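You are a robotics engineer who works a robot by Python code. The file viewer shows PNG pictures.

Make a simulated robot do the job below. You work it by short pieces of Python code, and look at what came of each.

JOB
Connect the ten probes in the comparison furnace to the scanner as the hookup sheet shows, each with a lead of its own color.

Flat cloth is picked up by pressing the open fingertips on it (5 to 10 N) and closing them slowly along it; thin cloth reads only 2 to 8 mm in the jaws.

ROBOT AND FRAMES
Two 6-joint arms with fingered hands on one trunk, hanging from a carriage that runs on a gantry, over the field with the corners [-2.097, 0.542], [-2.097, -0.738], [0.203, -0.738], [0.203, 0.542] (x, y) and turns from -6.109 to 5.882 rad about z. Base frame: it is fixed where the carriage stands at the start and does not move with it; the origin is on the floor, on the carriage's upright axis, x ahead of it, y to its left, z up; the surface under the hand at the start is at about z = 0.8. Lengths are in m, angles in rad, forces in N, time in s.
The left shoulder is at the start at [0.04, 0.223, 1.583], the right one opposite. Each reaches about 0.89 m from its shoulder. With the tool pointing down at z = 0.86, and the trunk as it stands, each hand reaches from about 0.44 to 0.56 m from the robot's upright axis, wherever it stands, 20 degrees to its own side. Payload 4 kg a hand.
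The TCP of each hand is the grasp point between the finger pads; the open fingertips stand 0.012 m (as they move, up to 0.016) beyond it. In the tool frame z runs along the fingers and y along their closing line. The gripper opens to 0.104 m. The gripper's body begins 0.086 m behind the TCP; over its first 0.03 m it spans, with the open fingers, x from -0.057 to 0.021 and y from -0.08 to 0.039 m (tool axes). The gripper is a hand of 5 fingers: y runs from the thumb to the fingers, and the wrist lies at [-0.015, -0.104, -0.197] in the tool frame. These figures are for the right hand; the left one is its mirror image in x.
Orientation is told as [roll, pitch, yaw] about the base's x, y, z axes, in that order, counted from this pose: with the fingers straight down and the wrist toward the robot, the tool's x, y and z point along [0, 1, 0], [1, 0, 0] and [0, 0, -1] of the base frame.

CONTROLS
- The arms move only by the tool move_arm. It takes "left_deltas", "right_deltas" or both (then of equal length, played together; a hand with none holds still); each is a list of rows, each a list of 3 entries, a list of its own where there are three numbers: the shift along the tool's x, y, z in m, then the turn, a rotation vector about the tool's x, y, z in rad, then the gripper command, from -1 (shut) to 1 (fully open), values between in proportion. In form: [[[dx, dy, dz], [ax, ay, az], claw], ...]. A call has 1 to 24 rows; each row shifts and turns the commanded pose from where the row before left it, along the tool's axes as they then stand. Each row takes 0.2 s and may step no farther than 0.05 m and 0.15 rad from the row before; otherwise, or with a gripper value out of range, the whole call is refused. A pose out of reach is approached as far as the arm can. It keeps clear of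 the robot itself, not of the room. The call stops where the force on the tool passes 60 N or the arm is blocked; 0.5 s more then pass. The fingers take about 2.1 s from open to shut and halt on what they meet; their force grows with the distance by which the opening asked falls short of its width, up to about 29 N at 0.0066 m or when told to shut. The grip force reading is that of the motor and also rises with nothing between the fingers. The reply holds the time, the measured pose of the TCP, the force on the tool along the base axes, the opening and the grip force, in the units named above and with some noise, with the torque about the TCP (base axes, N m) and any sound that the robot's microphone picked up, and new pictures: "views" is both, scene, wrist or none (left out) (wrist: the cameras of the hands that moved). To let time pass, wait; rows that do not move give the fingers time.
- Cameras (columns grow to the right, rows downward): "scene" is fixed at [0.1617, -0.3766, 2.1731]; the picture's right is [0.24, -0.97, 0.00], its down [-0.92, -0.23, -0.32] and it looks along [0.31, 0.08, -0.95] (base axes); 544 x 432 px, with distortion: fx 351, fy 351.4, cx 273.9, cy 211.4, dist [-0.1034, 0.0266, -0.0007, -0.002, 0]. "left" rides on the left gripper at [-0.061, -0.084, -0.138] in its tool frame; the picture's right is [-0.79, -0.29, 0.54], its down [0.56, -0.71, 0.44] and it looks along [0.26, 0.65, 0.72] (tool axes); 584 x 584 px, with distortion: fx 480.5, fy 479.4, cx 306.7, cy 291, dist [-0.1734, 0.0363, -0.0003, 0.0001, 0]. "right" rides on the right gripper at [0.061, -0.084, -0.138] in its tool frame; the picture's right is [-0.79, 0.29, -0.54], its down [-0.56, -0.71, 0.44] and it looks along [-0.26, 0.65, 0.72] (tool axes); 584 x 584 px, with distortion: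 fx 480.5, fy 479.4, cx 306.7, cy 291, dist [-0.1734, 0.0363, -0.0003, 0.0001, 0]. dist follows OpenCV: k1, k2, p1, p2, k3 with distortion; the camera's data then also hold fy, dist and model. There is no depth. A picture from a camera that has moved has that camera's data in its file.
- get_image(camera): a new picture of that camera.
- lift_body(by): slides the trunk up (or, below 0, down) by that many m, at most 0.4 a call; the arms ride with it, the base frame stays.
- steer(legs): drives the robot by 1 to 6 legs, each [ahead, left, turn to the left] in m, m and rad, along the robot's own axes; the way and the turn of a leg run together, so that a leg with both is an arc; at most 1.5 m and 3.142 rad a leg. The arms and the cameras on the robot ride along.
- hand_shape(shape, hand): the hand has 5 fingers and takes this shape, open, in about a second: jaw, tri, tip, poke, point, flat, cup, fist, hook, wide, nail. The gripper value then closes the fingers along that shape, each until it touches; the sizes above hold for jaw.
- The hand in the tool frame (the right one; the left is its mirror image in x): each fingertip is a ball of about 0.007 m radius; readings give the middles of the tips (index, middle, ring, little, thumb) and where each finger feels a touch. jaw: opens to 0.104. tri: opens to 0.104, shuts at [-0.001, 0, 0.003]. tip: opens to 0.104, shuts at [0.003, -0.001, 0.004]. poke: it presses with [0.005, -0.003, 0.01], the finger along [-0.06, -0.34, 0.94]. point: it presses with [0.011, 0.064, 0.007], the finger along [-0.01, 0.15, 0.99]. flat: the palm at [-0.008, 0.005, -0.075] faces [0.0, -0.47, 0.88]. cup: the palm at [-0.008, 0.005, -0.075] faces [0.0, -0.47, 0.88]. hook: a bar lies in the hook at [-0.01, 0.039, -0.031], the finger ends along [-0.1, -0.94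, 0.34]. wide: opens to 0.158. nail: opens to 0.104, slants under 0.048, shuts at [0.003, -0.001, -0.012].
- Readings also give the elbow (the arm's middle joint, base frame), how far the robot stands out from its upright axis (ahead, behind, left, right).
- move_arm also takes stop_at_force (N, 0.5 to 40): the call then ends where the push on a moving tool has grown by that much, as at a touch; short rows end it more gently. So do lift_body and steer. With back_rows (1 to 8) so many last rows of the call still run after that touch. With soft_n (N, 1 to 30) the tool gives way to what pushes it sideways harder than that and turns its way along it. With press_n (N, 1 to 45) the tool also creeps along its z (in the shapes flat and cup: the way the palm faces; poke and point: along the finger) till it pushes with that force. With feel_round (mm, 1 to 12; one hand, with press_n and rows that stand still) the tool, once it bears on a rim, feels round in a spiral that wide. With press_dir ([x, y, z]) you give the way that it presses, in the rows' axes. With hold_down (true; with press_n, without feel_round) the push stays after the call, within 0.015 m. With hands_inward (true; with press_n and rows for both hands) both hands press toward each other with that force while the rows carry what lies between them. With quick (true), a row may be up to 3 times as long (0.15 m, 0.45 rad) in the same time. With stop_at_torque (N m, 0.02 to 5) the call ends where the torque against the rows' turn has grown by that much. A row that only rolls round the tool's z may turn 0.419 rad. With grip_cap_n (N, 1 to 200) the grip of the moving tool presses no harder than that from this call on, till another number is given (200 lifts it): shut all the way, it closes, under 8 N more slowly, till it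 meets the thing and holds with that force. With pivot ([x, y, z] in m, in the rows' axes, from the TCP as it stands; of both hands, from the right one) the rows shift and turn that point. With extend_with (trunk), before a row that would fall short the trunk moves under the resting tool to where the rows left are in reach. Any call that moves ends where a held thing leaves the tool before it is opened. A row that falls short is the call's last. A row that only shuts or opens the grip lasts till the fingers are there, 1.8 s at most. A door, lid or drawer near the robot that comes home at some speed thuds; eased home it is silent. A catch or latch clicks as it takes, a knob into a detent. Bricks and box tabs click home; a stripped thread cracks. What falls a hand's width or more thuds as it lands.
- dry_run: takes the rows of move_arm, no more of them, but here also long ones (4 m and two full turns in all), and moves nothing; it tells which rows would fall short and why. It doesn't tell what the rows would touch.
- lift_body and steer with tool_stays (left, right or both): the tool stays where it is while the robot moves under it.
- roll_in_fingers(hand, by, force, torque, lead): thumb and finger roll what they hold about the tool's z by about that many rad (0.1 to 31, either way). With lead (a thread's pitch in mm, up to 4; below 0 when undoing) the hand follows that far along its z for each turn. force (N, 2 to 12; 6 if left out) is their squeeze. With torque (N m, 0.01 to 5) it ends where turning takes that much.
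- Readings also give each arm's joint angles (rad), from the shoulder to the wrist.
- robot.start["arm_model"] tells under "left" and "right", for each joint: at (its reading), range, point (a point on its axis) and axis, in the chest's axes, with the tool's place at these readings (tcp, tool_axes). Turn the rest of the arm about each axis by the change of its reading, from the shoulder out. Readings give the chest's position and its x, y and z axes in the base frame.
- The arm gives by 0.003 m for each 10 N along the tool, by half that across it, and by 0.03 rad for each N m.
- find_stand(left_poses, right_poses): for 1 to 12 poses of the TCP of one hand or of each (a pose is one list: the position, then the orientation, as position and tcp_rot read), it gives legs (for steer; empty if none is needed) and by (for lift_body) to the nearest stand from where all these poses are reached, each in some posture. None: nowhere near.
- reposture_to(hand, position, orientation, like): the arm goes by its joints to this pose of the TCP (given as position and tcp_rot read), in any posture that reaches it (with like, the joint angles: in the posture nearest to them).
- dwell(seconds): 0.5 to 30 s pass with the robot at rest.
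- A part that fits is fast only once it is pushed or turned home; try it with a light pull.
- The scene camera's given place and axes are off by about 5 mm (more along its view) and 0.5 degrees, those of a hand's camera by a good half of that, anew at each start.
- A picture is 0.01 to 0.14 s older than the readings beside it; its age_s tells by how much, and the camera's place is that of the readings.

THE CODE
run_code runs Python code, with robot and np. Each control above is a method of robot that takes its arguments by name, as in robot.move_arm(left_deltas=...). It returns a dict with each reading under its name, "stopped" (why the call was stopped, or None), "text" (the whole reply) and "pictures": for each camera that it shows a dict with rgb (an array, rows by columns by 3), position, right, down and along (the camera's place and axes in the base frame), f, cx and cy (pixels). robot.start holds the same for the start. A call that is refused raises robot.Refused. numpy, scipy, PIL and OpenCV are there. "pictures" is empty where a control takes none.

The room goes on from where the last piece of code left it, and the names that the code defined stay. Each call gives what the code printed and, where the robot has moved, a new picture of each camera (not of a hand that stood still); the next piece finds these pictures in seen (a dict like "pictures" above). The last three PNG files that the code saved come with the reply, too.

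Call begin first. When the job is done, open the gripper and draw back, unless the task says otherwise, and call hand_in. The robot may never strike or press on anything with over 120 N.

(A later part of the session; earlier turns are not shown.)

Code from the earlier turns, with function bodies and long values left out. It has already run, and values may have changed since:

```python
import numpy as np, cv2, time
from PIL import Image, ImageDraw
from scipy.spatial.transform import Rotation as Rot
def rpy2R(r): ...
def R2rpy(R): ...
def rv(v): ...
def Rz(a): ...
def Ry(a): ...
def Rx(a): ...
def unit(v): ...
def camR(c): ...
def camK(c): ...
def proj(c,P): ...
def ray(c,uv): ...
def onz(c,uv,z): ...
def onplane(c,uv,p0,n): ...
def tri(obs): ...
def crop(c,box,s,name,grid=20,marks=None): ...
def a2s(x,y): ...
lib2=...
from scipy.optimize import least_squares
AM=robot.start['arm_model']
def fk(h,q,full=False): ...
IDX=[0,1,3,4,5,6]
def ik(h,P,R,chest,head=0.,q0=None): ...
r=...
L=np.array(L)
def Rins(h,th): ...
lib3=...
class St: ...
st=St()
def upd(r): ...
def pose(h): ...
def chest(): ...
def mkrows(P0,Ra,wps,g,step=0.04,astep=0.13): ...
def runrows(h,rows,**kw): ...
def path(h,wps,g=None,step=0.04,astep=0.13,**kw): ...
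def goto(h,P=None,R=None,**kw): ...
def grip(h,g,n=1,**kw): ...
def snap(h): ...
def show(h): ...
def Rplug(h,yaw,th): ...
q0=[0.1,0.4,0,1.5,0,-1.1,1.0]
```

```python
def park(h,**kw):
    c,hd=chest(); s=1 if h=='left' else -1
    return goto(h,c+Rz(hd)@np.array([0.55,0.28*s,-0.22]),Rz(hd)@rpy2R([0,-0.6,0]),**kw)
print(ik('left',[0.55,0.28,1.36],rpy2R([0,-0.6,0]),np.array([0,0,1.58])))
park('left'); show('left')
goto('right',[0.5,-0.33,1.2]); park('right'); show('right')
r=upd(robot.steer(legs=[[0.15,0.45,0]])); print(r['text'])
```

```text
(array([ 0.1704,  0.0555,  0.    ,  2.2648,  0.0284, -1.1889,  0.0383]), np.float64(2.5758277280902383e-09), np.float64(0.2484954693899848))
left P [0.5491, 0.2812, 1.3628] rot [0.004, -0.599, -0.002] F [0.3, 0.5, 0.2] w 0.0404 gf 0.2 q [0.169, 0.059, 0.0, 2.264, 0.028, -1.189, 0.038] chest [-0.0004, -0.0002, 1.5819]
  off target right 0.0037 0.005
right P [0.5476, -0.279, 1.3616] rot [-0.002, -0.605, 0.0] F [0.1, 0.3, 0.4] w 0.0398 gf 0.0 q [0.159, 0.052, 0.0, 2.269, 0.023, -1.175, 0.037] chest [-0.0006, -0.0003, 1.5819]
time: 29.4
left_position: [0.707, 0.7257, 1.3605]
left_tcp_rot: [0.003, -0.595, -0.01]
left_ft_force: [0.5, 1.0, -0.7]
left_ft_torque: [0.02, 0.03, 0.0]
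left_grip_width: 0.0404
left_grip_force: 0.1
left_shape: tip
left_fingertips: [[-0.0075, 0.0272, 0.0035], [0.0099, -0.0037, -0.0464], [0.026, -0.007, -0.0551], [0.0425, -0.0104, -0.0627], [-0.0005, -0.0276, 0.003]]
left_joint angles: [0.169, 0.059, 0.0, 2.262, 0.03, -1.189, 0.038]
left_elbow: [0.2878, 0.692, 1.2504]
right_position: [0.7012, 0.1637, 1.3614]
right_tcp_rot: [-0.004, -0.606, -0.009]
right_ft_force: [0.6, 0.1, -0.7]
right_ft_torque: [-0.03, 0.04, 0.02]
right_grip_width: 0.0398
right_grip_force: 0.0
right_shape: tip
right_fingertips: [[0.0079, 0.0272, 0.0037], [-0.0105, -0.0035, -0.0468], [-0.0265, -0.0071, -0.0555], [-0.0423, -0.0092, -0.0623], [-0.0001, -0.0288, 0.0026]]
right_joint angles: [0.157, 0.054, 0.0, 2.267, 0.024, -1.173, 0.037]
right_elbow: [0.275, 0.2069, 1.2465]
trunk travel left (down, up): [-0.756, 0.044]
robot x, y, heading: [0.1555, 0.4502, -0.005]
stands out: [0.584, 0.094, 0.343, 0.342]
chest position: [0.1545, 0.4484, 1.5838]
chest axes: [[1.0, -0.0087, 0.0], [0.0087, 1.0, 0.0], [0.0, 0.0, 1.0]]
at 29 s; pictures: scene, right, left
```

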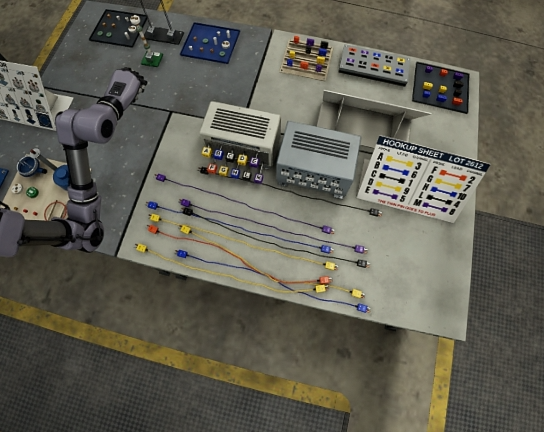

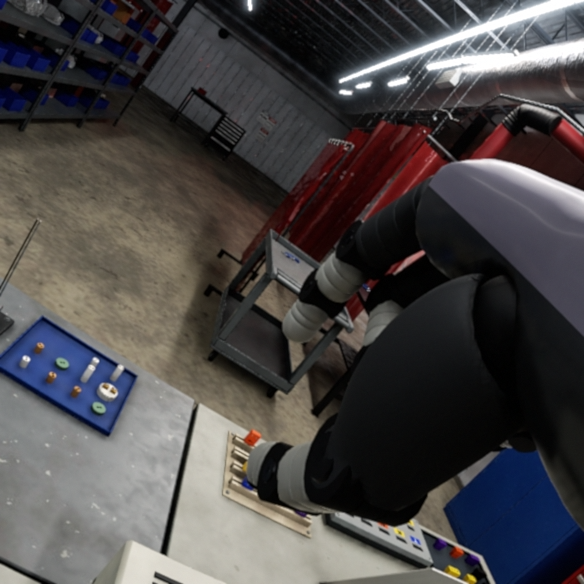

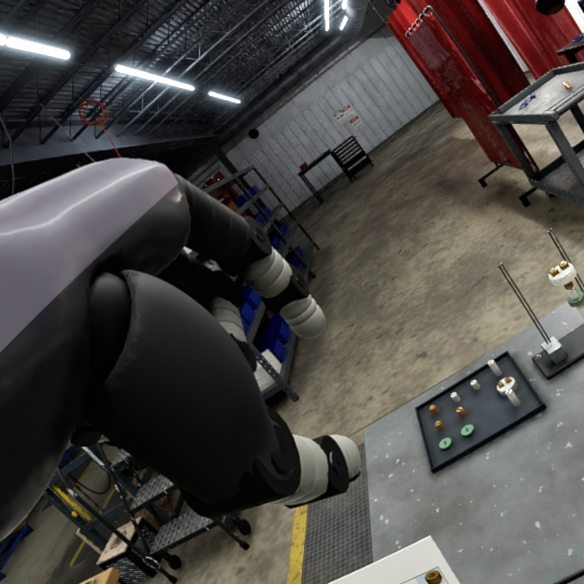

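```python
def park(h,**kw):
    c,hd=chest(); s=1 if h=='left' else -1
    return goto(h,c+Rz(hd)@np.array([0.62,0.28*s,-0.03]),Rz(hd)@rpy2R([0,-0.8,0]),**kw)
q,e,m=ik('left',[0.62,0.28,1.55],rpy2R([0,-0.8,0]),np.array([0,0,1.58])); print(q,e,m,fk('left',q,True)[2][3])
park('left'); show('left'); print(st.r['left_elbow'])
Sall=snap('scene')
crop(Sall,(120,150,400,330),5,'a.png')
upd(robot.lift_body(by=-0.2)); print(st.r['left_elbow'],st.r['right_elbow'],st.r['chest position'])
goto('right',[0.55,0.2,1.0],Rplug('right',1.57,0.3)); show('right')
```

```text
[ 0.6674  0.0465  0.      2.1435  0.0338 -1.3647  0.0258] 2.0716231094965997e-09 0.36974500921476494 [ 0.2765  0.239  -0.2513]
left P [0.7762, 0.7225, 1.5534] rot [0.004, -0.801, -0.014] F [-0.2, -0.2, 0.1] w 0.0404 gf 0.0 q [0.672, 0.044, 0.0, 2.145, 0.035, -1.372, 0.021] chest [0.1546, 0.4488, 1.5837]
[0.4341, 0.6841, 1.3313]
[0.4308, 0.684, 1.132] [0.2756, 0.208, 1.0499] [0.1548, 0.4492, 1.3832]
right P [0.552, 0.2013, 0.9988] rot [0.301, 0.0, 0.002] F [0.5, 0.6, -0.2] w 0.0398 gf 0.0 q [-0.197, 0.243, 0.0, 2.351, 0.401, -1.438, 0.319] chest [0.155, 0.4493, 1.3832]
at 36 s; pictures: scene, right, left, a.png
```

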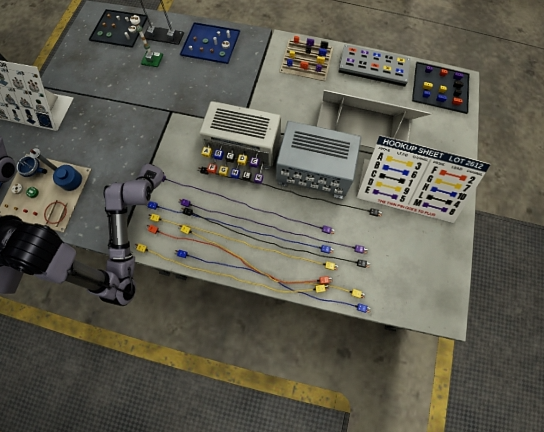

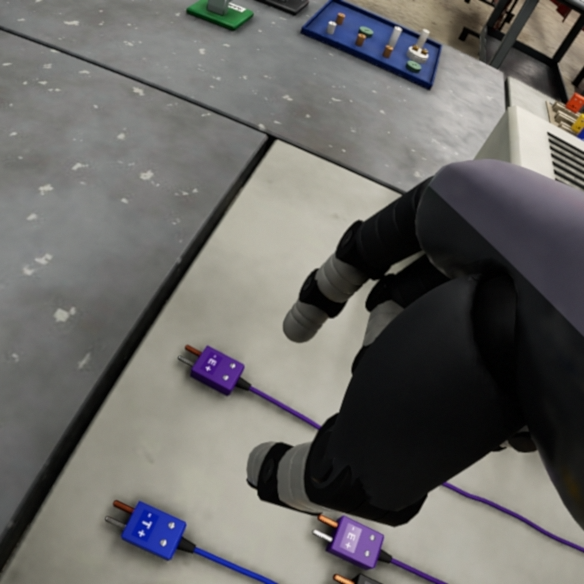

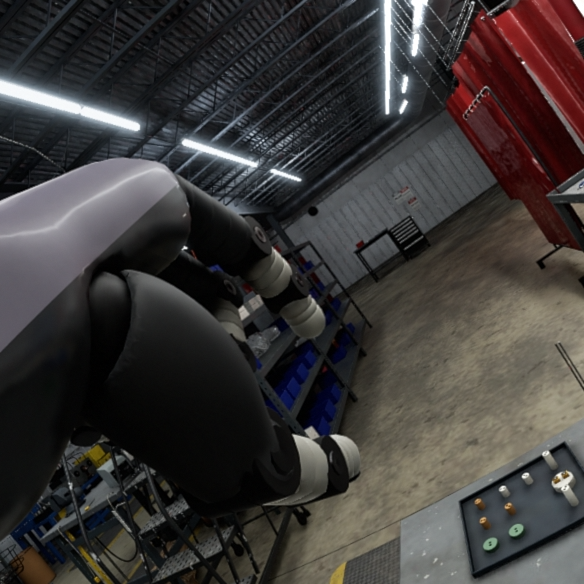

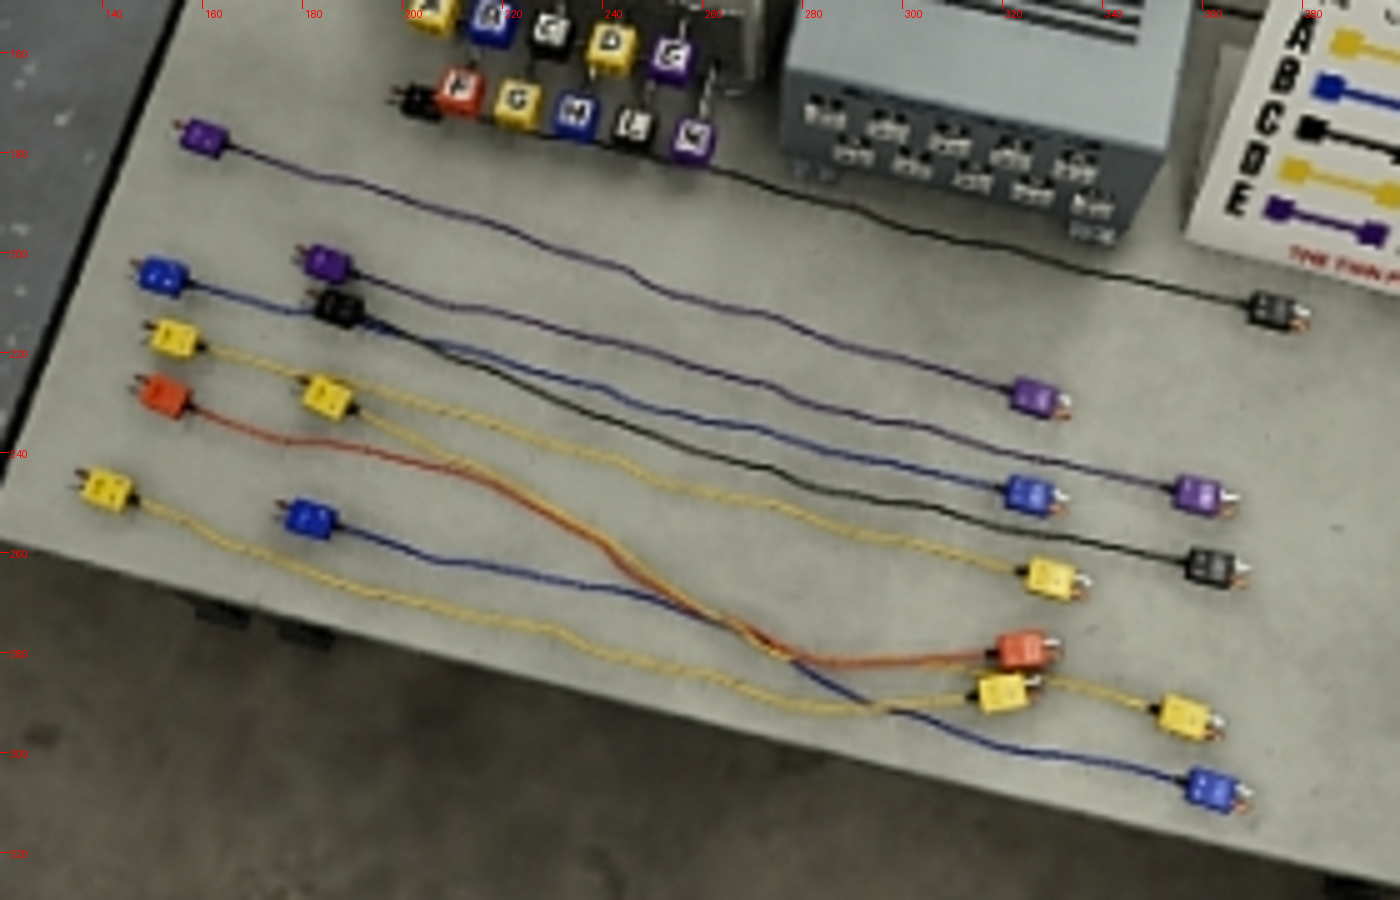

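```python
V={}
V['p0']=snap('right')
def view(h,name,P,R,**kw):
    goto(h,P,R,**kw); upd(robot.dwell(seconds=0.5)); V[name]=snap(h); return V[name]
goto('right',[0.6,0.1,0.98],Rplug('right',0.6,0.6))
view('right','f0',[0.62,0.05,0.93],Rplug('right',0.3,0.9)); show('right')
view('right','f1',[0.62,-0.05,0.92],Rplug('right',0.3,0.9)); show('right')
view('right','f2',[0.66,-0.05,0.90],Rplug('right',0.0,0.7)); show('right')
for i in range(3): crop(V['f%d'%i],(0,0,584,584),2,'abc'[i]+'.png',grid=50)
```

```text
off target right 0.0033 0.006
right P [0.6198, 0.0489, 0.9288] rot [0.893, -0.005, -1.275] F [1.1, -0.2, 0.4] w 0.0398 gf 0.1 q [-0.298, 0.255, 0.0, 1.77, -0.557, -0.637, 2.082] chest [0.1549, 0.4492, 1.3831]
right P [0.6204, -0.0503, 0.92] rot [0.904, -0.003, -1.269] F [-0.7, -0.5, 0.0] w 0.0398 gf 0.1 q [-0.316, 0.541, 0.0, 1.593, -0.48, -0.48, 2.334] chest [0.1549, 0.4492, 1.3831]
right P [0.6596, -0.0472, 0.9013] rot [0.7, 0.007, -1.567] F [0.4, -0.1, 1.1] w 0.0398 gf 0.0 q [-0.024, 0.318, 0.0, 1.494, -0.48, -0.937, 2.091] chest [0.1548, 0.4492, 1.3831]
at 42 s; pictures: scene, right, a.png, b.png, c.png
```

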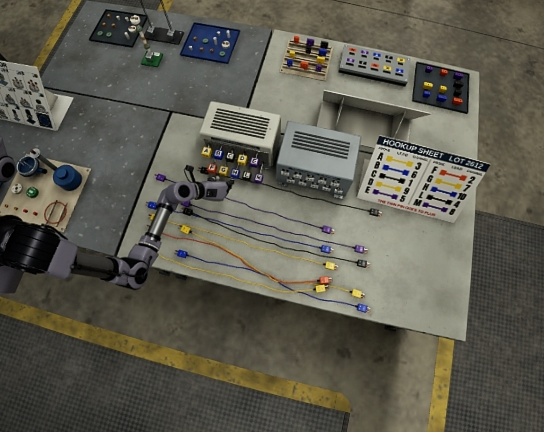

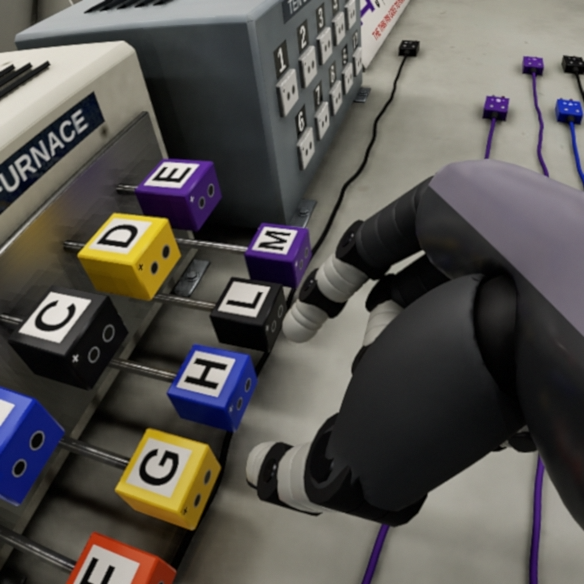

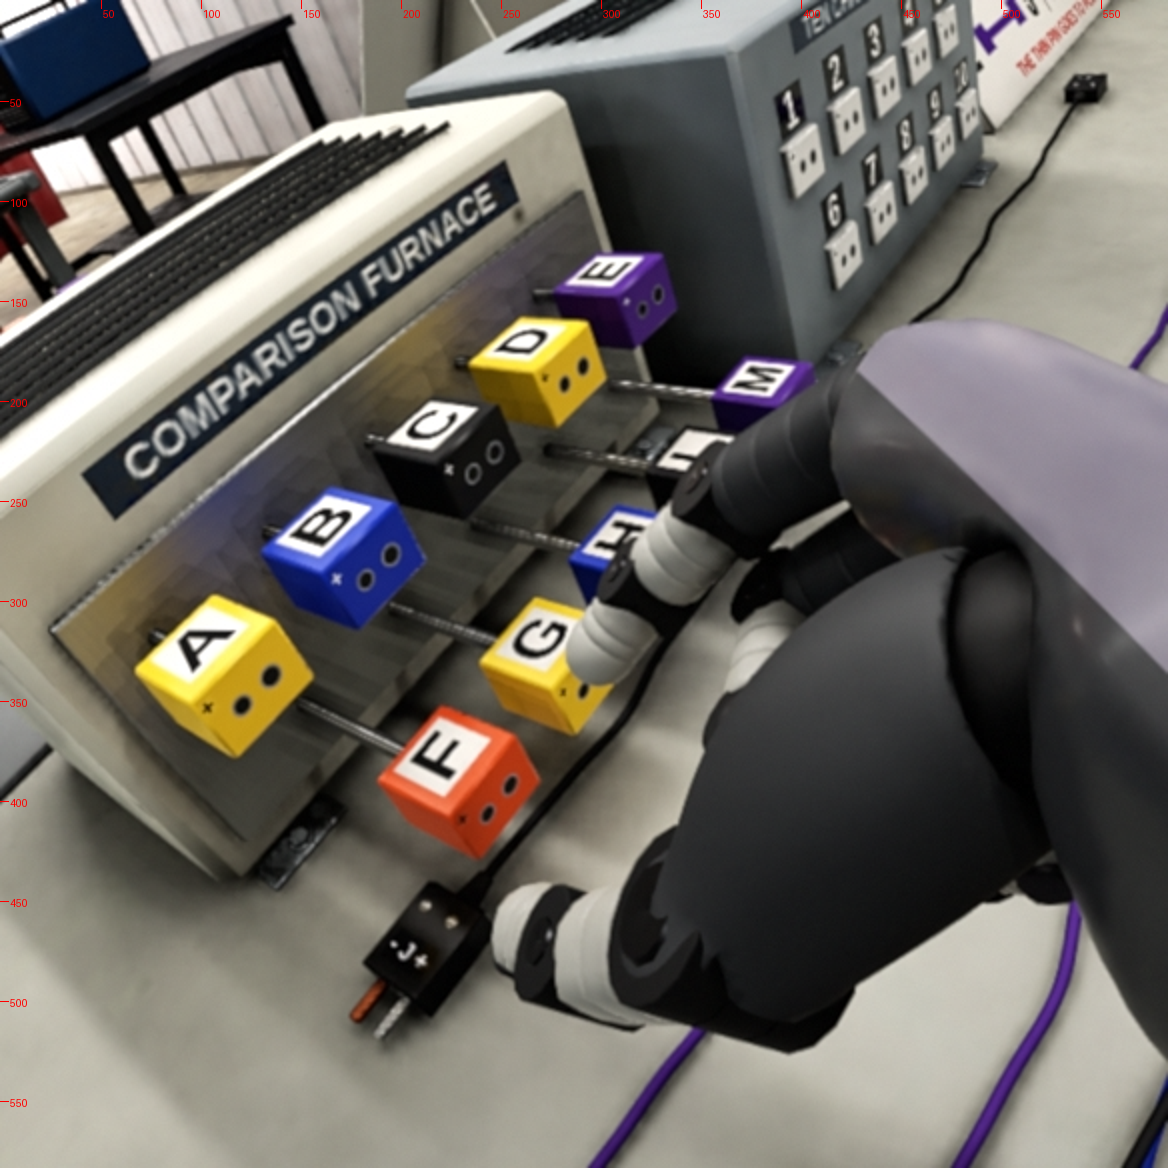

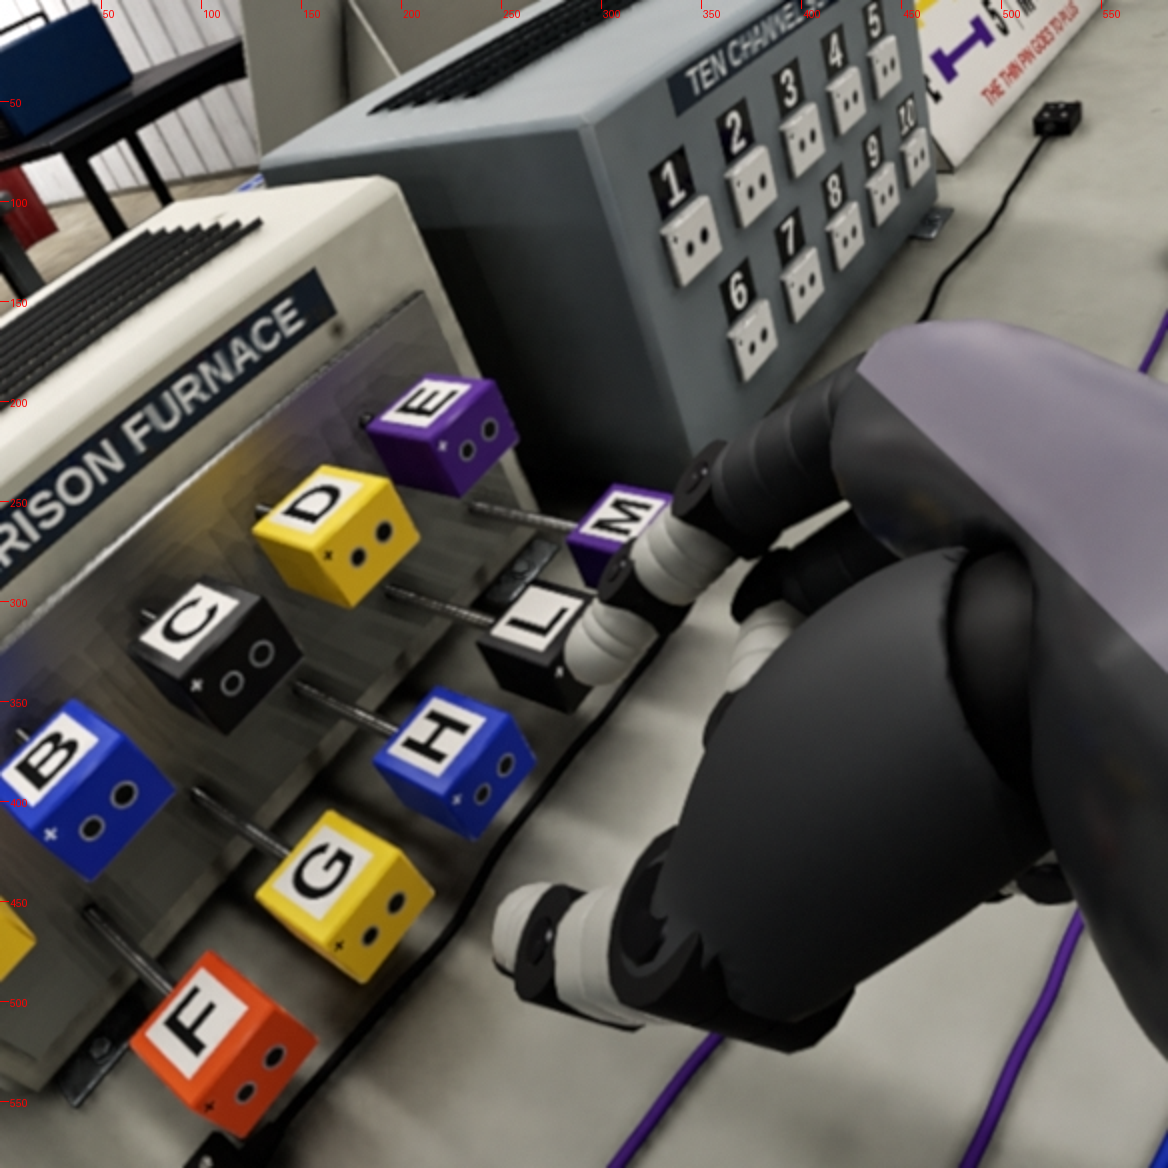

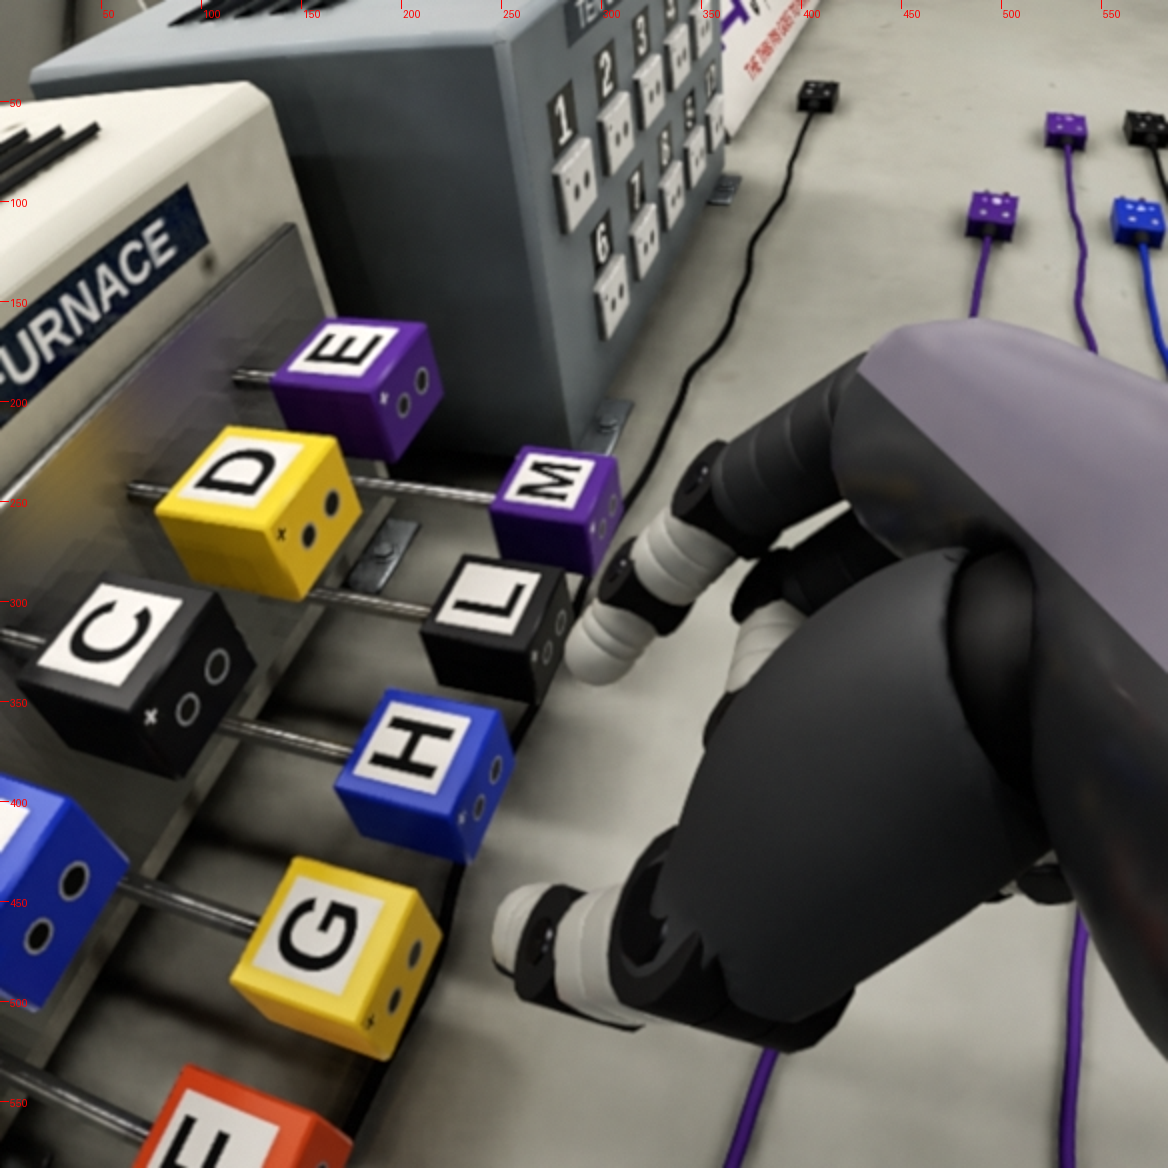

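```python
def chk(h,P,R):
    c,hd=chest(); q,e,m=ik(h,P,R,c,hd,q0=st.r[h+'_joint angles']); return round(e,4),round(m,2),q.round(2)
cands={'f3':([0.64,-0.12,0.88],Rplug('right',0.7,0.6)),
'f4':([0.63,-0.12,0.86],rpy2R([0,-0.1,0])),
'f5':([0.63,-0.25,0.87],rpy2R([-0.2,-0.15,0.2])),
'f6':([0.63,-0.03,0.86],rpy2R([0.1,-0.1,-0.1])),
'f7':([0.65,0.08,0.88],rpy2R([0.0,-0.1,-0.7])),
'f8':([0.66,-0.2,0.88],rpy2R([0.3,0,-0.7]))}
for k,(P,R) in cands.items(): print(k,chk('right',P,R))
for k,(P,R) in cands.items():
    if chk('right',P,R)[0]<1e-3: view('right',k,P,R)
def sheet(ims,name,cols=3):
    ims=[Image.fromarray(i['rgb']) if isinstance(i,dict) else i for i in ims]
    w,h=ims[0].size; rows=(len(ims)+cols-1)//cols
    S=Image.new('RGB',(w*cols,h*rows))
    for i,im in enumerate(ims): S.paste(im,((i%cols)*w,(i//cols)*h))
    S.save(name)
sheet([V[k] for k in cands if k in V],'a.png')
```

```text
f3 (np.float64(0.0), np.float64(1.05), array([-0.1 ,  0.71,  0.  ,  1.38,  0.58, -0.49,  1.05]))
f4 (np.float64(0.0), np.float64(0.76), array([ 0.06,  0.8 ,  0.  ,  0.92, -1.65,  0.59,  2.24]))
f5 (np.float64(0.0012), np.float64(0.0), array([ 0.58,  0.79,  0.  ,  0.03, -1.28,  0.79,  1.12]))
f6 (np.float64(0.0), np.float64(0.96), array([-0.08,  0.6 ,  0.  ,  1.56,  0.63, -0.73,  0.1 ]))
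f7 (np.float64(0.0), np.float64(0.46), array([ 0.04,  0.06,  0.  ,  1.6 , -0.46, -1.09,  0.8 ]))
f8 (np.float64(0.0), np.float64(0.99), array([ 0.25,  0.73,  0.  ,  1.02,  0.75, -0.7 ,  0.41]))
  off target right 0.0031 0.004
at 55 s; pictures: scene, right, a.png
```

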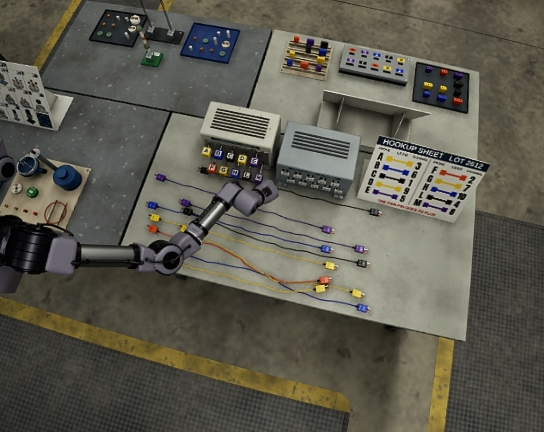

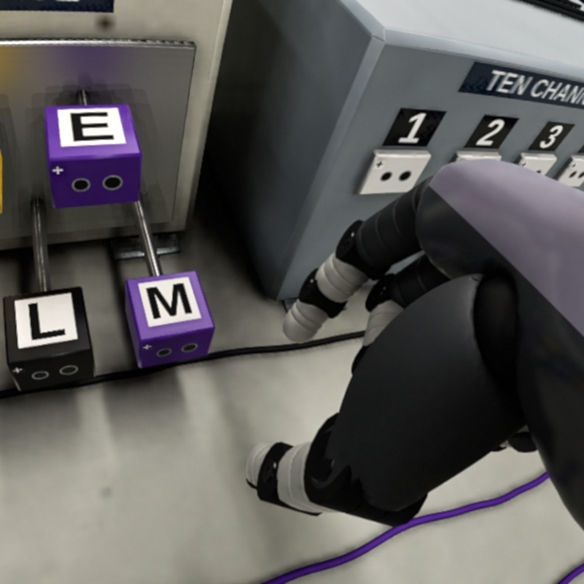

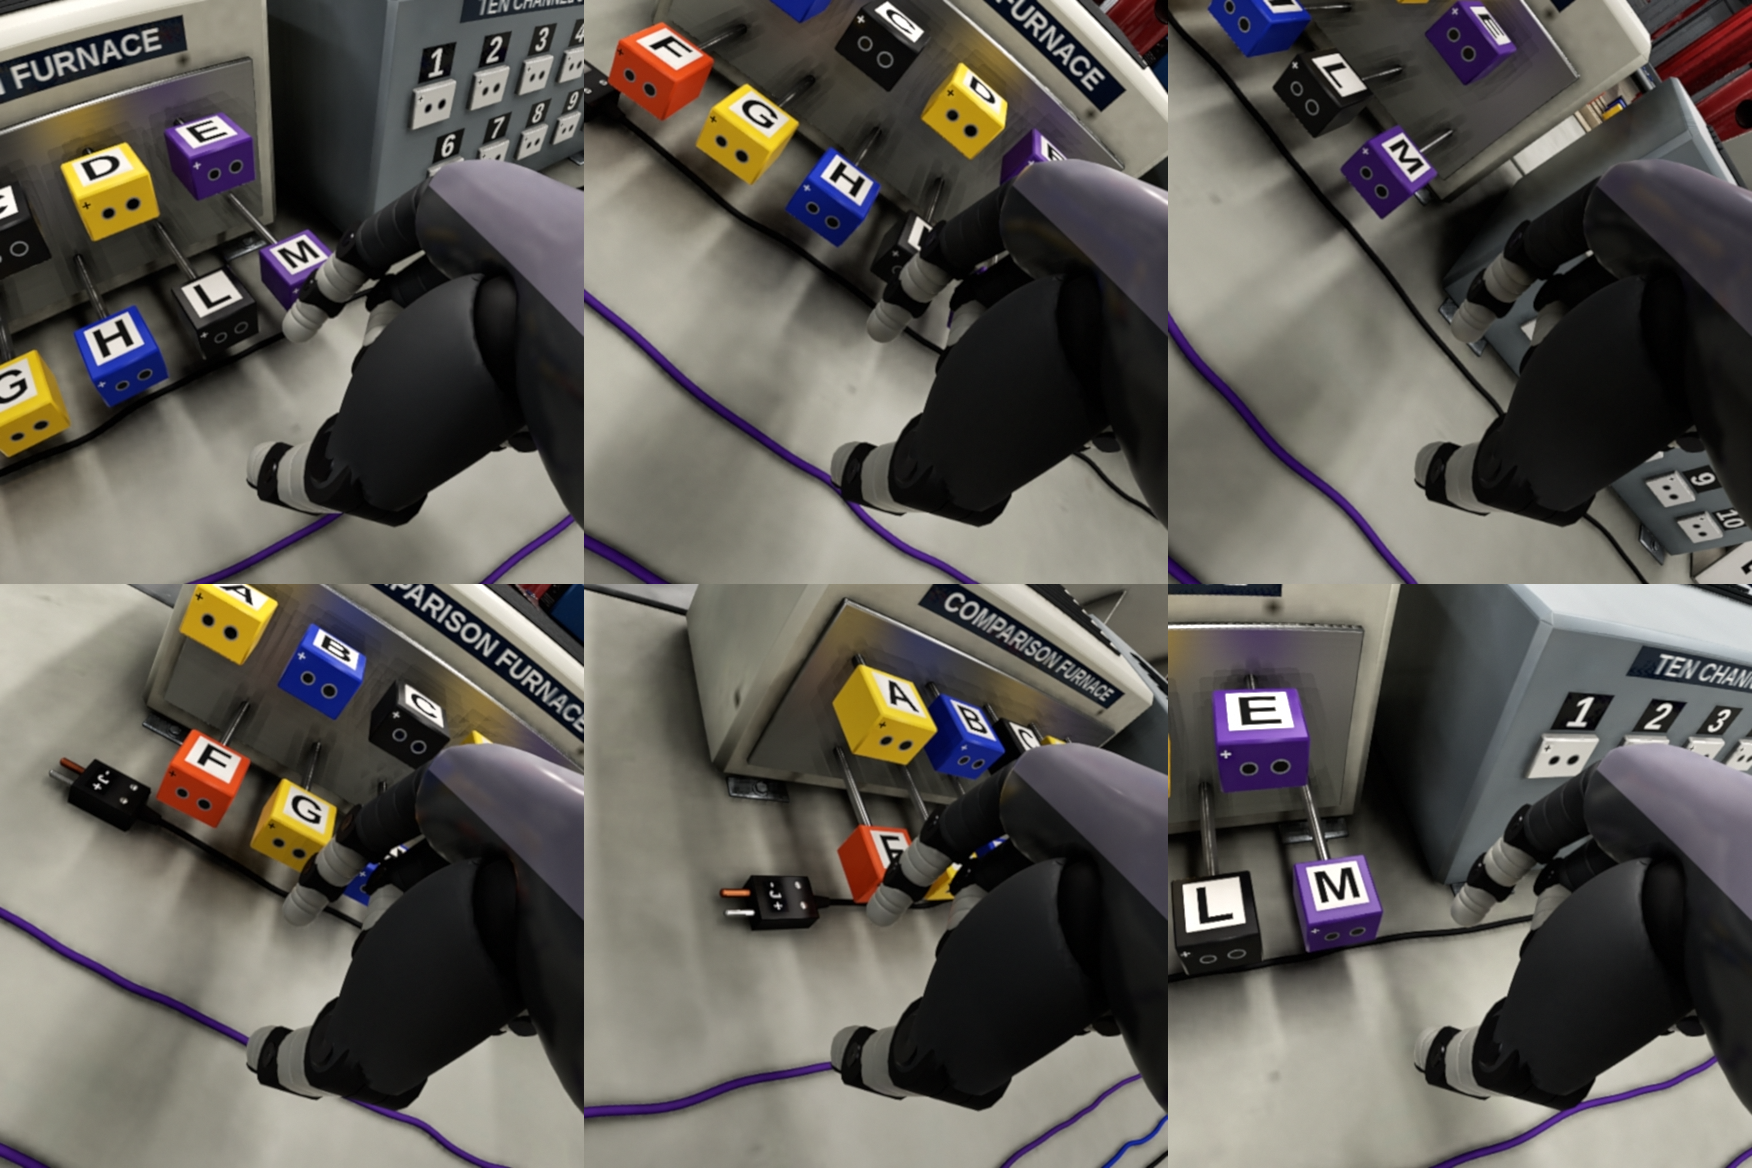

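```python
h2=lambda x,y:(x/2-.5,y/2-.5)
obs={'A+':[('f0',h2(242,706)),('f6',(207,36))],'A-':[('f0',h2(272,676)),('f6',(231,49))],
'B+':[('f0',h2(366,579)),('f1',h2(92,829)),('f6',(308,94))],'B-':[('f0',h2(391,554)),('f1',h2(124,794)),('f6',(329,107))],
'C+':[('f0',h2(472,474)),('f1',h2(232,684)),('f4',(282,44))],'C-':[('f0',h2(495,451)),('f1',h2(262,654)),('f4',(300,59))],
'D+':[('f0',h2(565,384)),('f1',h2(359,556)),('f4',(368,116))],'D-':[('f0',h2(583,366)),('f1',h2(384,532)),('f4',(386,130))],
'E+':[('f0',h2(642,309)),('f1',h2(467,451)),('f8',(81,184))],'E-':[('f0',h2(658,294)),('f1',h2(490,429)),('f8',(113,182))],
'F+':[('f0',h2(488,813)),('f1',h2(246,1092)),('f4',(45,75))],'F-':[('f0',h2(511,784)),('f1',h2(275,1057)),('f4',(66,90))],
'G+':[('f1',h2(370,936)),('f4',(137,142))],'G-':[('f1',h2(397,903)),('f4',(157,156))],
'H+':[('f1',h2(483,794)),('f4',(228,208))],'H-':[('f1',h2(507,765)),('f4',(248,222))],
'L+':[('f8',(40,375)),('f3',(221,337)),('f5',(128,90))],'L-':[('f8',(69,370)),('f3',(241,328)),('f5',(143,109))],
'M+':[('f8',(163,353)),('f5',(199,178))],'M-':[('f8',(189,348)),('f5',(213,196))]}
H0={}
for k,o in obs.items():
    H0[k],e=tri([(V[v],uv) for v,uv in o]); print(k,H0[k],e)
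for k,c in V.items():
    print(k,c['R'].T@(c['position']-c['P']),Rot.from_matrix(c['R'].T@camR(c)).as_rotvec(),c['age_s'])
```

```text
A+ [0.7434 0.0603 0.9032] [1.5, 1.8]
A- [0.7433 0.0487 0.9033] [1.8, 2.2]
B+ [0.7397 0.0111 0.9057] [0.8, 2.9, 3.9]
B- [ 0.7403 -0.0001  0.9054] [0.8, 2.6, 3.4]
C+ [ 0.7427 -0.0391  0.904 ] [1.2, 2.1, 2.6]
C- [ 0.741  -0.0497  0.905 ] [0.7, 1.6, 1.3]
D+ [ 0.742  -0.0893  0.9042] [1.0, 1.2, 1.0]
D- [ 0.7412 -0.0996  0.9048] [0.8, 1.0, 1.3]
E+ [ 0.7436 -0.1393  0.9044] [2.1, 1.2, 5.9]
E- [ 0.7435 -0.1508  0.9043] [2.0, 1.0, 5.7]
F+ [0.7011 0.0363 0.8449] [1.1, 2.1, 2.3]
F- [0.7013 0.025  0.8446] [1.2, 2.5, 2.8]
G+ [ 0.7046 -0.0135  0.8417] [1.2, 1.5]
G- [ 0.7031 -0.0247  0.8432] [1.2, 1.4]
H+ [ 0.7034 -0.0641  0.843 ] [0.9, 1.1]
H- [ 0.7023 -0.0751  0.8441] [1.1, 1.4]
L+ [ 0.7048 -0.1138  0.8429] [1.9, 1.5, 0.3]
L- [ 0.705  -0.1251  0.8423] [1.5, 1.6, 0.4]
M+ [ 0.7069 -0.1655  0.8402] [2.2, 2.0]
M- [ 0.7067 -0.1768  0.8402] [1.1, 1.0]
p0 [ 0.0618 -0.0854 -0.138 ] [-0.6097  0.8264  2.4592] 0.116
f0 [ 0.0596 -0.0845 -0.1371] [-0.6109  0.8255  2.4569] 0.11
f1 [ 0.0607 -0.0862 -0.1382] [-0.6127  0.827   2.4581] 0.103
f2 [ 0.0612 -0.0834 -0.1353] [-0.6171  0.825   2.4571] 0.13
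f3 [ 0.0622 -0.0845 -0.1364] [-0.613   0.8275  2.4567] 0.12
f4 [ 0.0612 -0.0843 -0.1363] [-0.6097  0.8284  2.4583] 0.109
f5 [ 0.0602 -0.0844 -0.1389] [-0.6121  0.8285  2.4574] 0.101
f6 [ 0.0601 -0.0833 -0.1362] [-0.6117  0.8274  2.4592] 0.126
f7 [ 0.0619 -0.0854 -0.137 ] [-0.6119  0.8288  2.457 ] 0.117
f8 [ 0.062  -0.0831 -0.1387] [-0.6097  0.824   2.4586] 0.105
at 55 s; pictures: none, as the robot has not moved
```

```python
lib4=r'''
def rect(c,P0,eu,ev,hu,hv,res=0.0001):
    us=np.arange(-hu,hu+res/2,res); vs=np.arange(-hv,hv+res/2,res)
    U,W=np.meshgrid(us,vs)
    pts=np.array(P0)+U.reshape(-1,1)*np.array(eu)+W.reshape(-1,1)*np.array(ev)
    uv=proj(c,pts).astype(np.float32)
    return cv2.remap(c['rgb'],uv[:,0].reshape(U.shape),uv[:,1].reshape(U.shape),cv2.INTER_CUBIC,borderMode=cv2.BORDER_CONSTANT)
def ringT(r,n):
    y,x=np.mgrid[-n:n+1,-n:n+1]; d=np.hypot(x,y)
    ring=((d>r)&(d<r+6)).astype(np.float32); disc=((d<r-2)&(d>r-12)).astype(np.float32)
    return cv2.GaussianBlur(ring/ring.sum()-disc/disc.sum(),(0,0),1.5)
def findpair(c,Pc,yaw=0.,srch=0.005,rp=23,rm=27):
    eu=Rz(yaw)@np.array([0,-1.,0]); ev=np.array([0,0,-1.]); res=2e-4/2
    im=rect(c,Pc,eu,ev,0.011+srch,0.005+srch)
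    g=np.sqrt(im.astype(np.float32).mean(2))
    a=cv2.filter2D(g,-1,ringT(rp,36)); b=cv2.filter2D(g,-1,ringT(rm,36))
    cy,cx=(np.array(g.shape)-1)//2; s=int(srch/res); o=56
    A=a[cy-s:cy+s+1,cx-o-s:cx-o+s+1]; B=b[cy-s:cy+s+1,cx+o-s:cx+o+s+1]
    S=np.minimum(A,B)+0.3*(A+B); j,i=np.unravel_index(S.argmax(),S.shape)
    out=[]
    for M,oo in ((a,-o),(b,o)):
        y=cy-s+j; x=cx+oo-s+i; sub=M[y-6:y+7,x-6:x+7]; jj,ii=np.unravel_index(sub.argmax(),sub.shape)
        y+=jj-6; x+=ii-6
        out.append((proj(c,np.array(Pc)+eu*(x-cx)*res+ev*(y-cy)*res),float(sub.max()),(x,y)))
    return out,im
'''
open('lib4.py','w').write(lib4); exec(lib4)
names='ABCDEFGHLM'
HC={n:(H0[n+'+']+H0[n+'-'])/2 for n in names}
vis={'f0':'ABCDEF','f1':'BCDEFGH','f2':'BCDEGH','f3':'DEGHL','f4':'CDFGH','f5':'HLME','f6':'ABCFG','f7':'AB','f8':'ELM'}
OB=[]; ims=[]
for v,ns in vis.items():
    for n in ns:
        o,im=findpair(V[v],HC[n])
        I=Image.fromarray(im); d=ImageDraw.Draw(I)
        for (uv,s,(x,y)),sg in zip(o,'+-'):
            OB.append((v,n+sg,uv,s)); d.ellipse([x-24,y-24,x+24,y+24],outline=(0,255,0))
        d.text((2,2),v+n+' %.1f %.1f'%(o[0][1],o[1][1]),fill=(255,255,255)); ims.append(I.resize((240,150)))
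sheet(ims,'a.png',7)
```

```text
at 55 s; pictures: a.png
```

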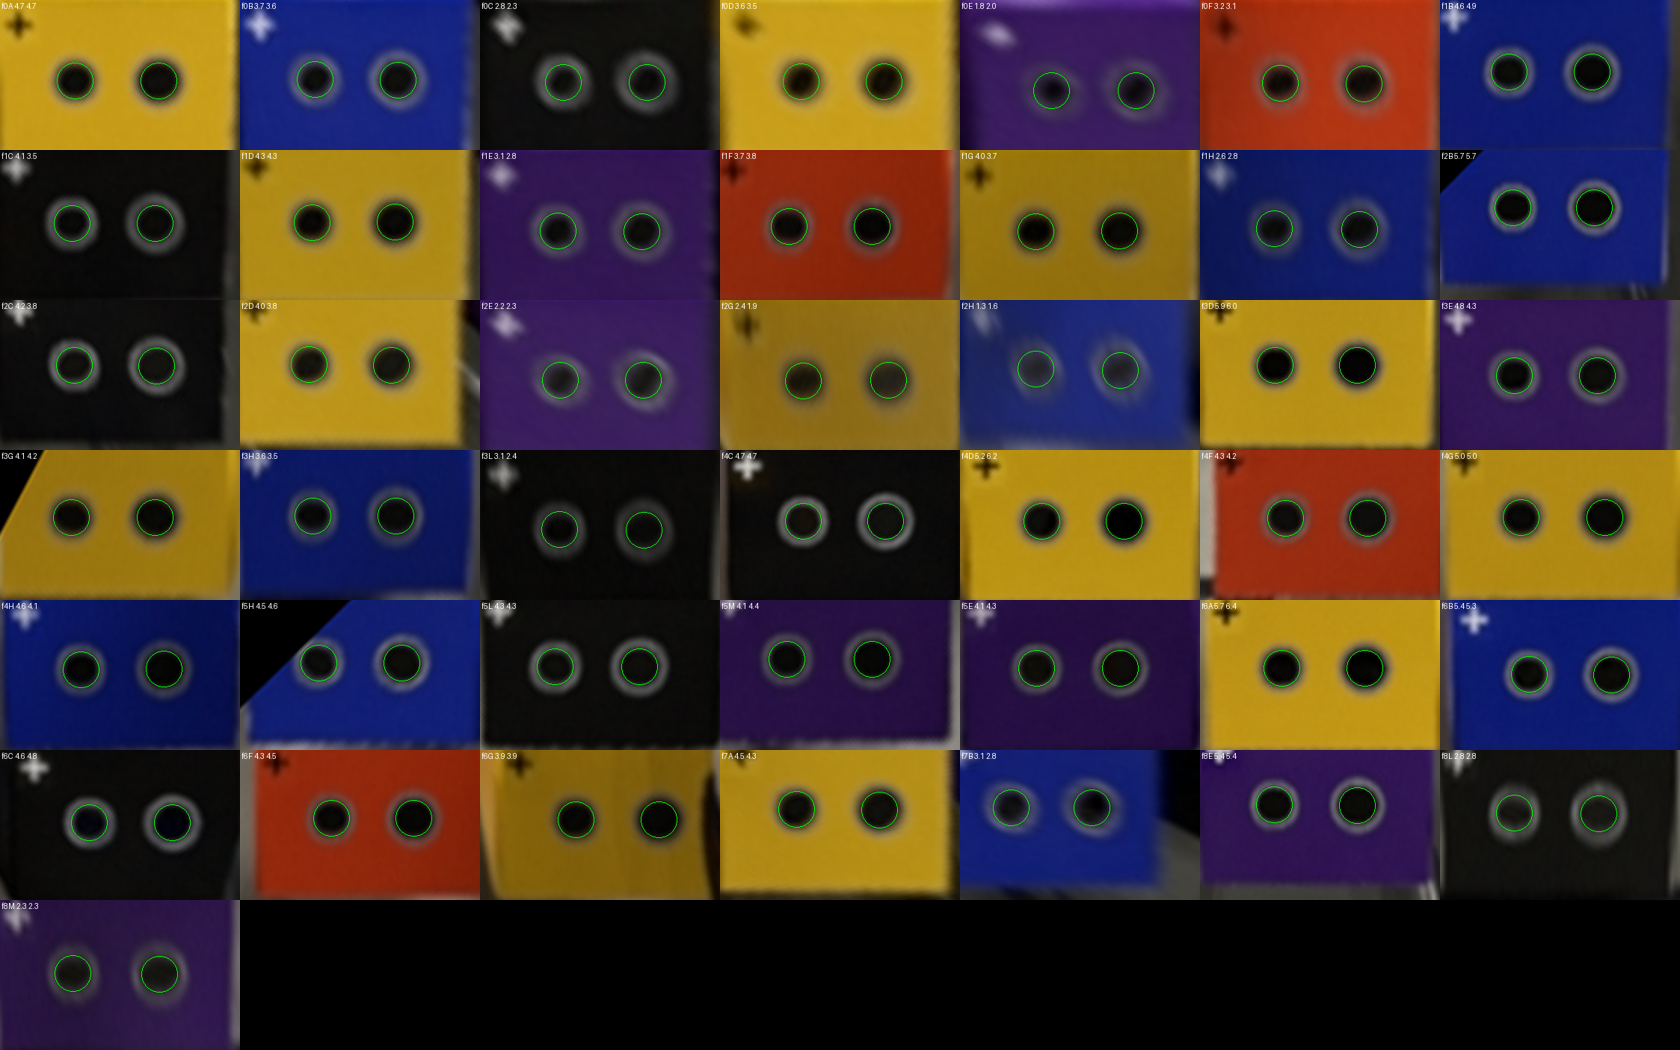

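```python
CN={'right':(np.array([0.061,-0.0844,-0.1375]),rv([-0.6116,0.827,2.458]))}
def basepose(c,src):
    pc,Rc=CN[c['h']]
    if src=='cam': return np.array(c['position']),camR(c)
    if src=='tcp': P,R=c['P'],c['R']
    else:
        p,r=fk(c['h'],c['q']); ch,hd=c['chest']; P=ch+Rz(hd)@p; R=Rz(hd)@r
    return P+R@pc,R@Rc
def withpose(c,p,R):
    d=dict(c); d['position']=p; d['right'],d['down'],d['along']=R.T; return d
def BA(OB,src,init):
    keys=sorted(set(o[1] for o in OB)); vs=sorted(set(o[0] for o in OB))
    B={v:basepose(V[v],src) for v in vs}
    def f(x):
        res=[]; pts=dict(zip(keys,x[6:].reshape(-1,3)))
        for v in vs:
            p,R=B[v]; c=withpose(V[v],p+R@x[:3],R@rv(x[3:6]))
            oo=[o for o in OB if o[0]==v]
            res.append((proj(c,[pts[o[1]] for o in oo])-np.array([o[2] for o in oo])).ravel())
        return np.concatenate(res)
    s=least_squares(f,np.r_[np.zeros(6),np.ravel([init[k] for k in keys])],x_scale=0.001)
    cov=np.linalg.inv(s.jac.T@s.jac)*np.mean(s.fun**2)
    print(src,'rms',np.sqrt(np.mean(s.fun**2)),s.x[:6],np.sqrt(np.diag(cov))[:6])
    return s.x[:6],dict(zip(keys,s.x[6:].reshape(-1,3)))
for src in ['tcp','fk','cam']:
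    x,Hs=BA(OB,src,H0)
    for n in names: print('  ',n,(Hs[n+'+']+Hs[n+'-'])/2,Hs[n+'+']-Hs[n+'-'])
```

```text
tcp rms 0.6332922997380104 [ 0.0001  0.0004  0.0039  0.0012 -0.0014  0.0017] [0.0004 0.0003 0.0003 0.0012 0.0015 0.001 ]
   A [0.7424 0.0537 0.9044] [-0.      0.011   0.0001]
   B [0.7429 0.004  0.904 ] [-0.0001  0.0111  0.0002]
   C [ 0.7438 -0.0463  0.9033] [ 0.0002  0.011  -0.0001]
   D [ 0.7435 -0.0962  0.9034] [ 0.0001  0.011  -0.0001]
   E [ 0.7437 -0.1461  0.9029] [0.     0.0111 0.    ]
   F [0.7039 0.0288 0.8435] [ 0.0001  0.0111 -0.0001]
   G [ 0.7037 -0.021   0.8435] [ 0.      0.0111 -0.    ]
   H [ 0.7039 -0.0712  0.8432] [ 0.0002  0.0111 -0.0002]
   L [ 0.704  -0.1208  0.8426] [ 0.0001  0.0111 -0.    ]
   M [ 0.704  -0.1707  0.8426] [ 0.0001  0.0111 -0.0001]
fk rms 0.43276221828724637 [-0.0019  0.0004  0.0027  0.0037  0.0091  0.0046] [0.0002 0.0002 0.0002 0.0008 0.001  0.0007]
   A [0.7439 0.0533 0.9036] [ 0.0001  0.011  -0.    ]
   B [0.7436 0.0034 0.9038] [0.     0.0111 0.    ]
   C [ 0.7432 -0.0465  0.9039] [ 0.0002  0.011  -0.0001]
   D [ 0.7431 -0.0965  0.9039] [ 0.0002  0.011  -0.0001]
   E [ 0.7431 -0.1467  0.9034] [ 0.0001  0.0111 -0.    ]
   F [0.7041 0.0285 0.8437] [ 0.0002  0.0111 -0.0002]
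   G [ 0.7041 -0.0215  0.8436] [ 0.0001  0.0111 -0.0001]
   H [ 0.7041 -0.0715  0.8431] [ 0.0002  0.0111 -0.0002]
   L [ 0.7037 -0.1216  0.8432] [ 0.0001  0.0111 -0.    ]
   M [ 0.7032 -0.1715  0.8431] [ 0.0001  0.0111 -0.0001]
cam rms 0.6962905798606961 [-0.0007  0.0029  0.0041  0.0128  0.0008 -0.0014] [0.0004 0.0003 0.0003 0.0013 0.0015 0.0011]
   A [0.7439 0.0535 0.9024] [-0.0001  0.011   0.    ]
   B [0.743  0.0041 0.9028] [-0.0001  0.0111  0.    ]
   C [ 0.7425 -0.0455  0.9031] [ 0.      0.011  -0.0001]
   D [ 0.7426 -0.0948  0.9035] [ 0.      0.0109 -0.0001]
   E [ 0.7439 -0.1452  0.9036] [-0.0001  0.0111 -0.    ]
   F [0.7021 0.0287 0.8438] [ 0.      0.011  -0.0001]
   G [ 0.703  -0.0209  0.8436] [-0.      0.011  -0.0001]
   H [ 0.7035 -0.0705  0.8435] [ 0.      0.011  -0.0001]
   L [ 0.7054 -0.1204  0.8423] [-0.0001  0.0112  0.0001]
   M [ 0.7055 -0.1708  0.8428] [ 0.      0.0112 -0.0001]
at 55 s; pictures: none, as the robot has not moved
```

```python
XC={'right':x}
goto('right',[0.6,-0.1,0.93],Rplug('right',1.0,0.4))
goto('right',[0.6,0.15,0.93],Rplug('right',1.57,0.4))
cands={'g0':([0.65,0.22,0.84],Rplug('right',1.57,0.6)),
'g1':([0.63,0.2,0.83],Rplug('right',1.57,0.0)),
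'g2':([0.62,0.23,0.83],Rplug('right',0.6,0.3)),
'g3':([0.60,0.26,0.84],Rplug('right',0.0,0.6)),
'g4':([0.67,0.21,0.84],Rplug('right',2.2,0.6))}
for k,(P,R) in cands.items(): print(k,chk('right',P,R))
for k in ['g0','g4','g1','g2']:
    view('right',k,*cands[k])
ims=[]
for k in ['g0','g4','g1','g2']:
    u,v=proj(V[k],[0.655,0.25,0.795]); print(k,int(u)-90,int(v)-90)
    ims.append(crop(V[k],(int(u)-90,int(v)-90,int(u)+90,int(v)+90),4,None))
sheet(ims,'a.png',2)
```

```text
off target right 0.0038 0.009
g0 (np.float64(0.0), np.float64(0.6), array([ 0.04,  0.2 ,  0.  ,  1.57,  0.79, -0.96,  0.02]))
g1 (np.float64(0.0), np.float64(0.33), array([-0.02, -0.07,  0.  ,  1.65, -0.06, -0.99, -0.02]))
g2 (np.float64(0.0), np.float64(0.12), array([-0.09, -0.28,  0.  ,  1.54, -0.77, -0.9 ,  1.27]))
g3 (np.float64(0.0106), np.float64(0.0), array([-0.16, -0.4 ,  0.  ,  1.38, -1.34, -0.91,  2.31]))
g4 (np.float64(0.0), np.float64(0.61), array([ 0.46,  0.25,  0.  ,  1.01,  1.08, -1.4 , -0.69]))
  off target right 0.0128 0.416
g0 149 330
g4 135 309
g1 87 211
g2 90 264
at 67 s; pictures: scene, right, a.png
```

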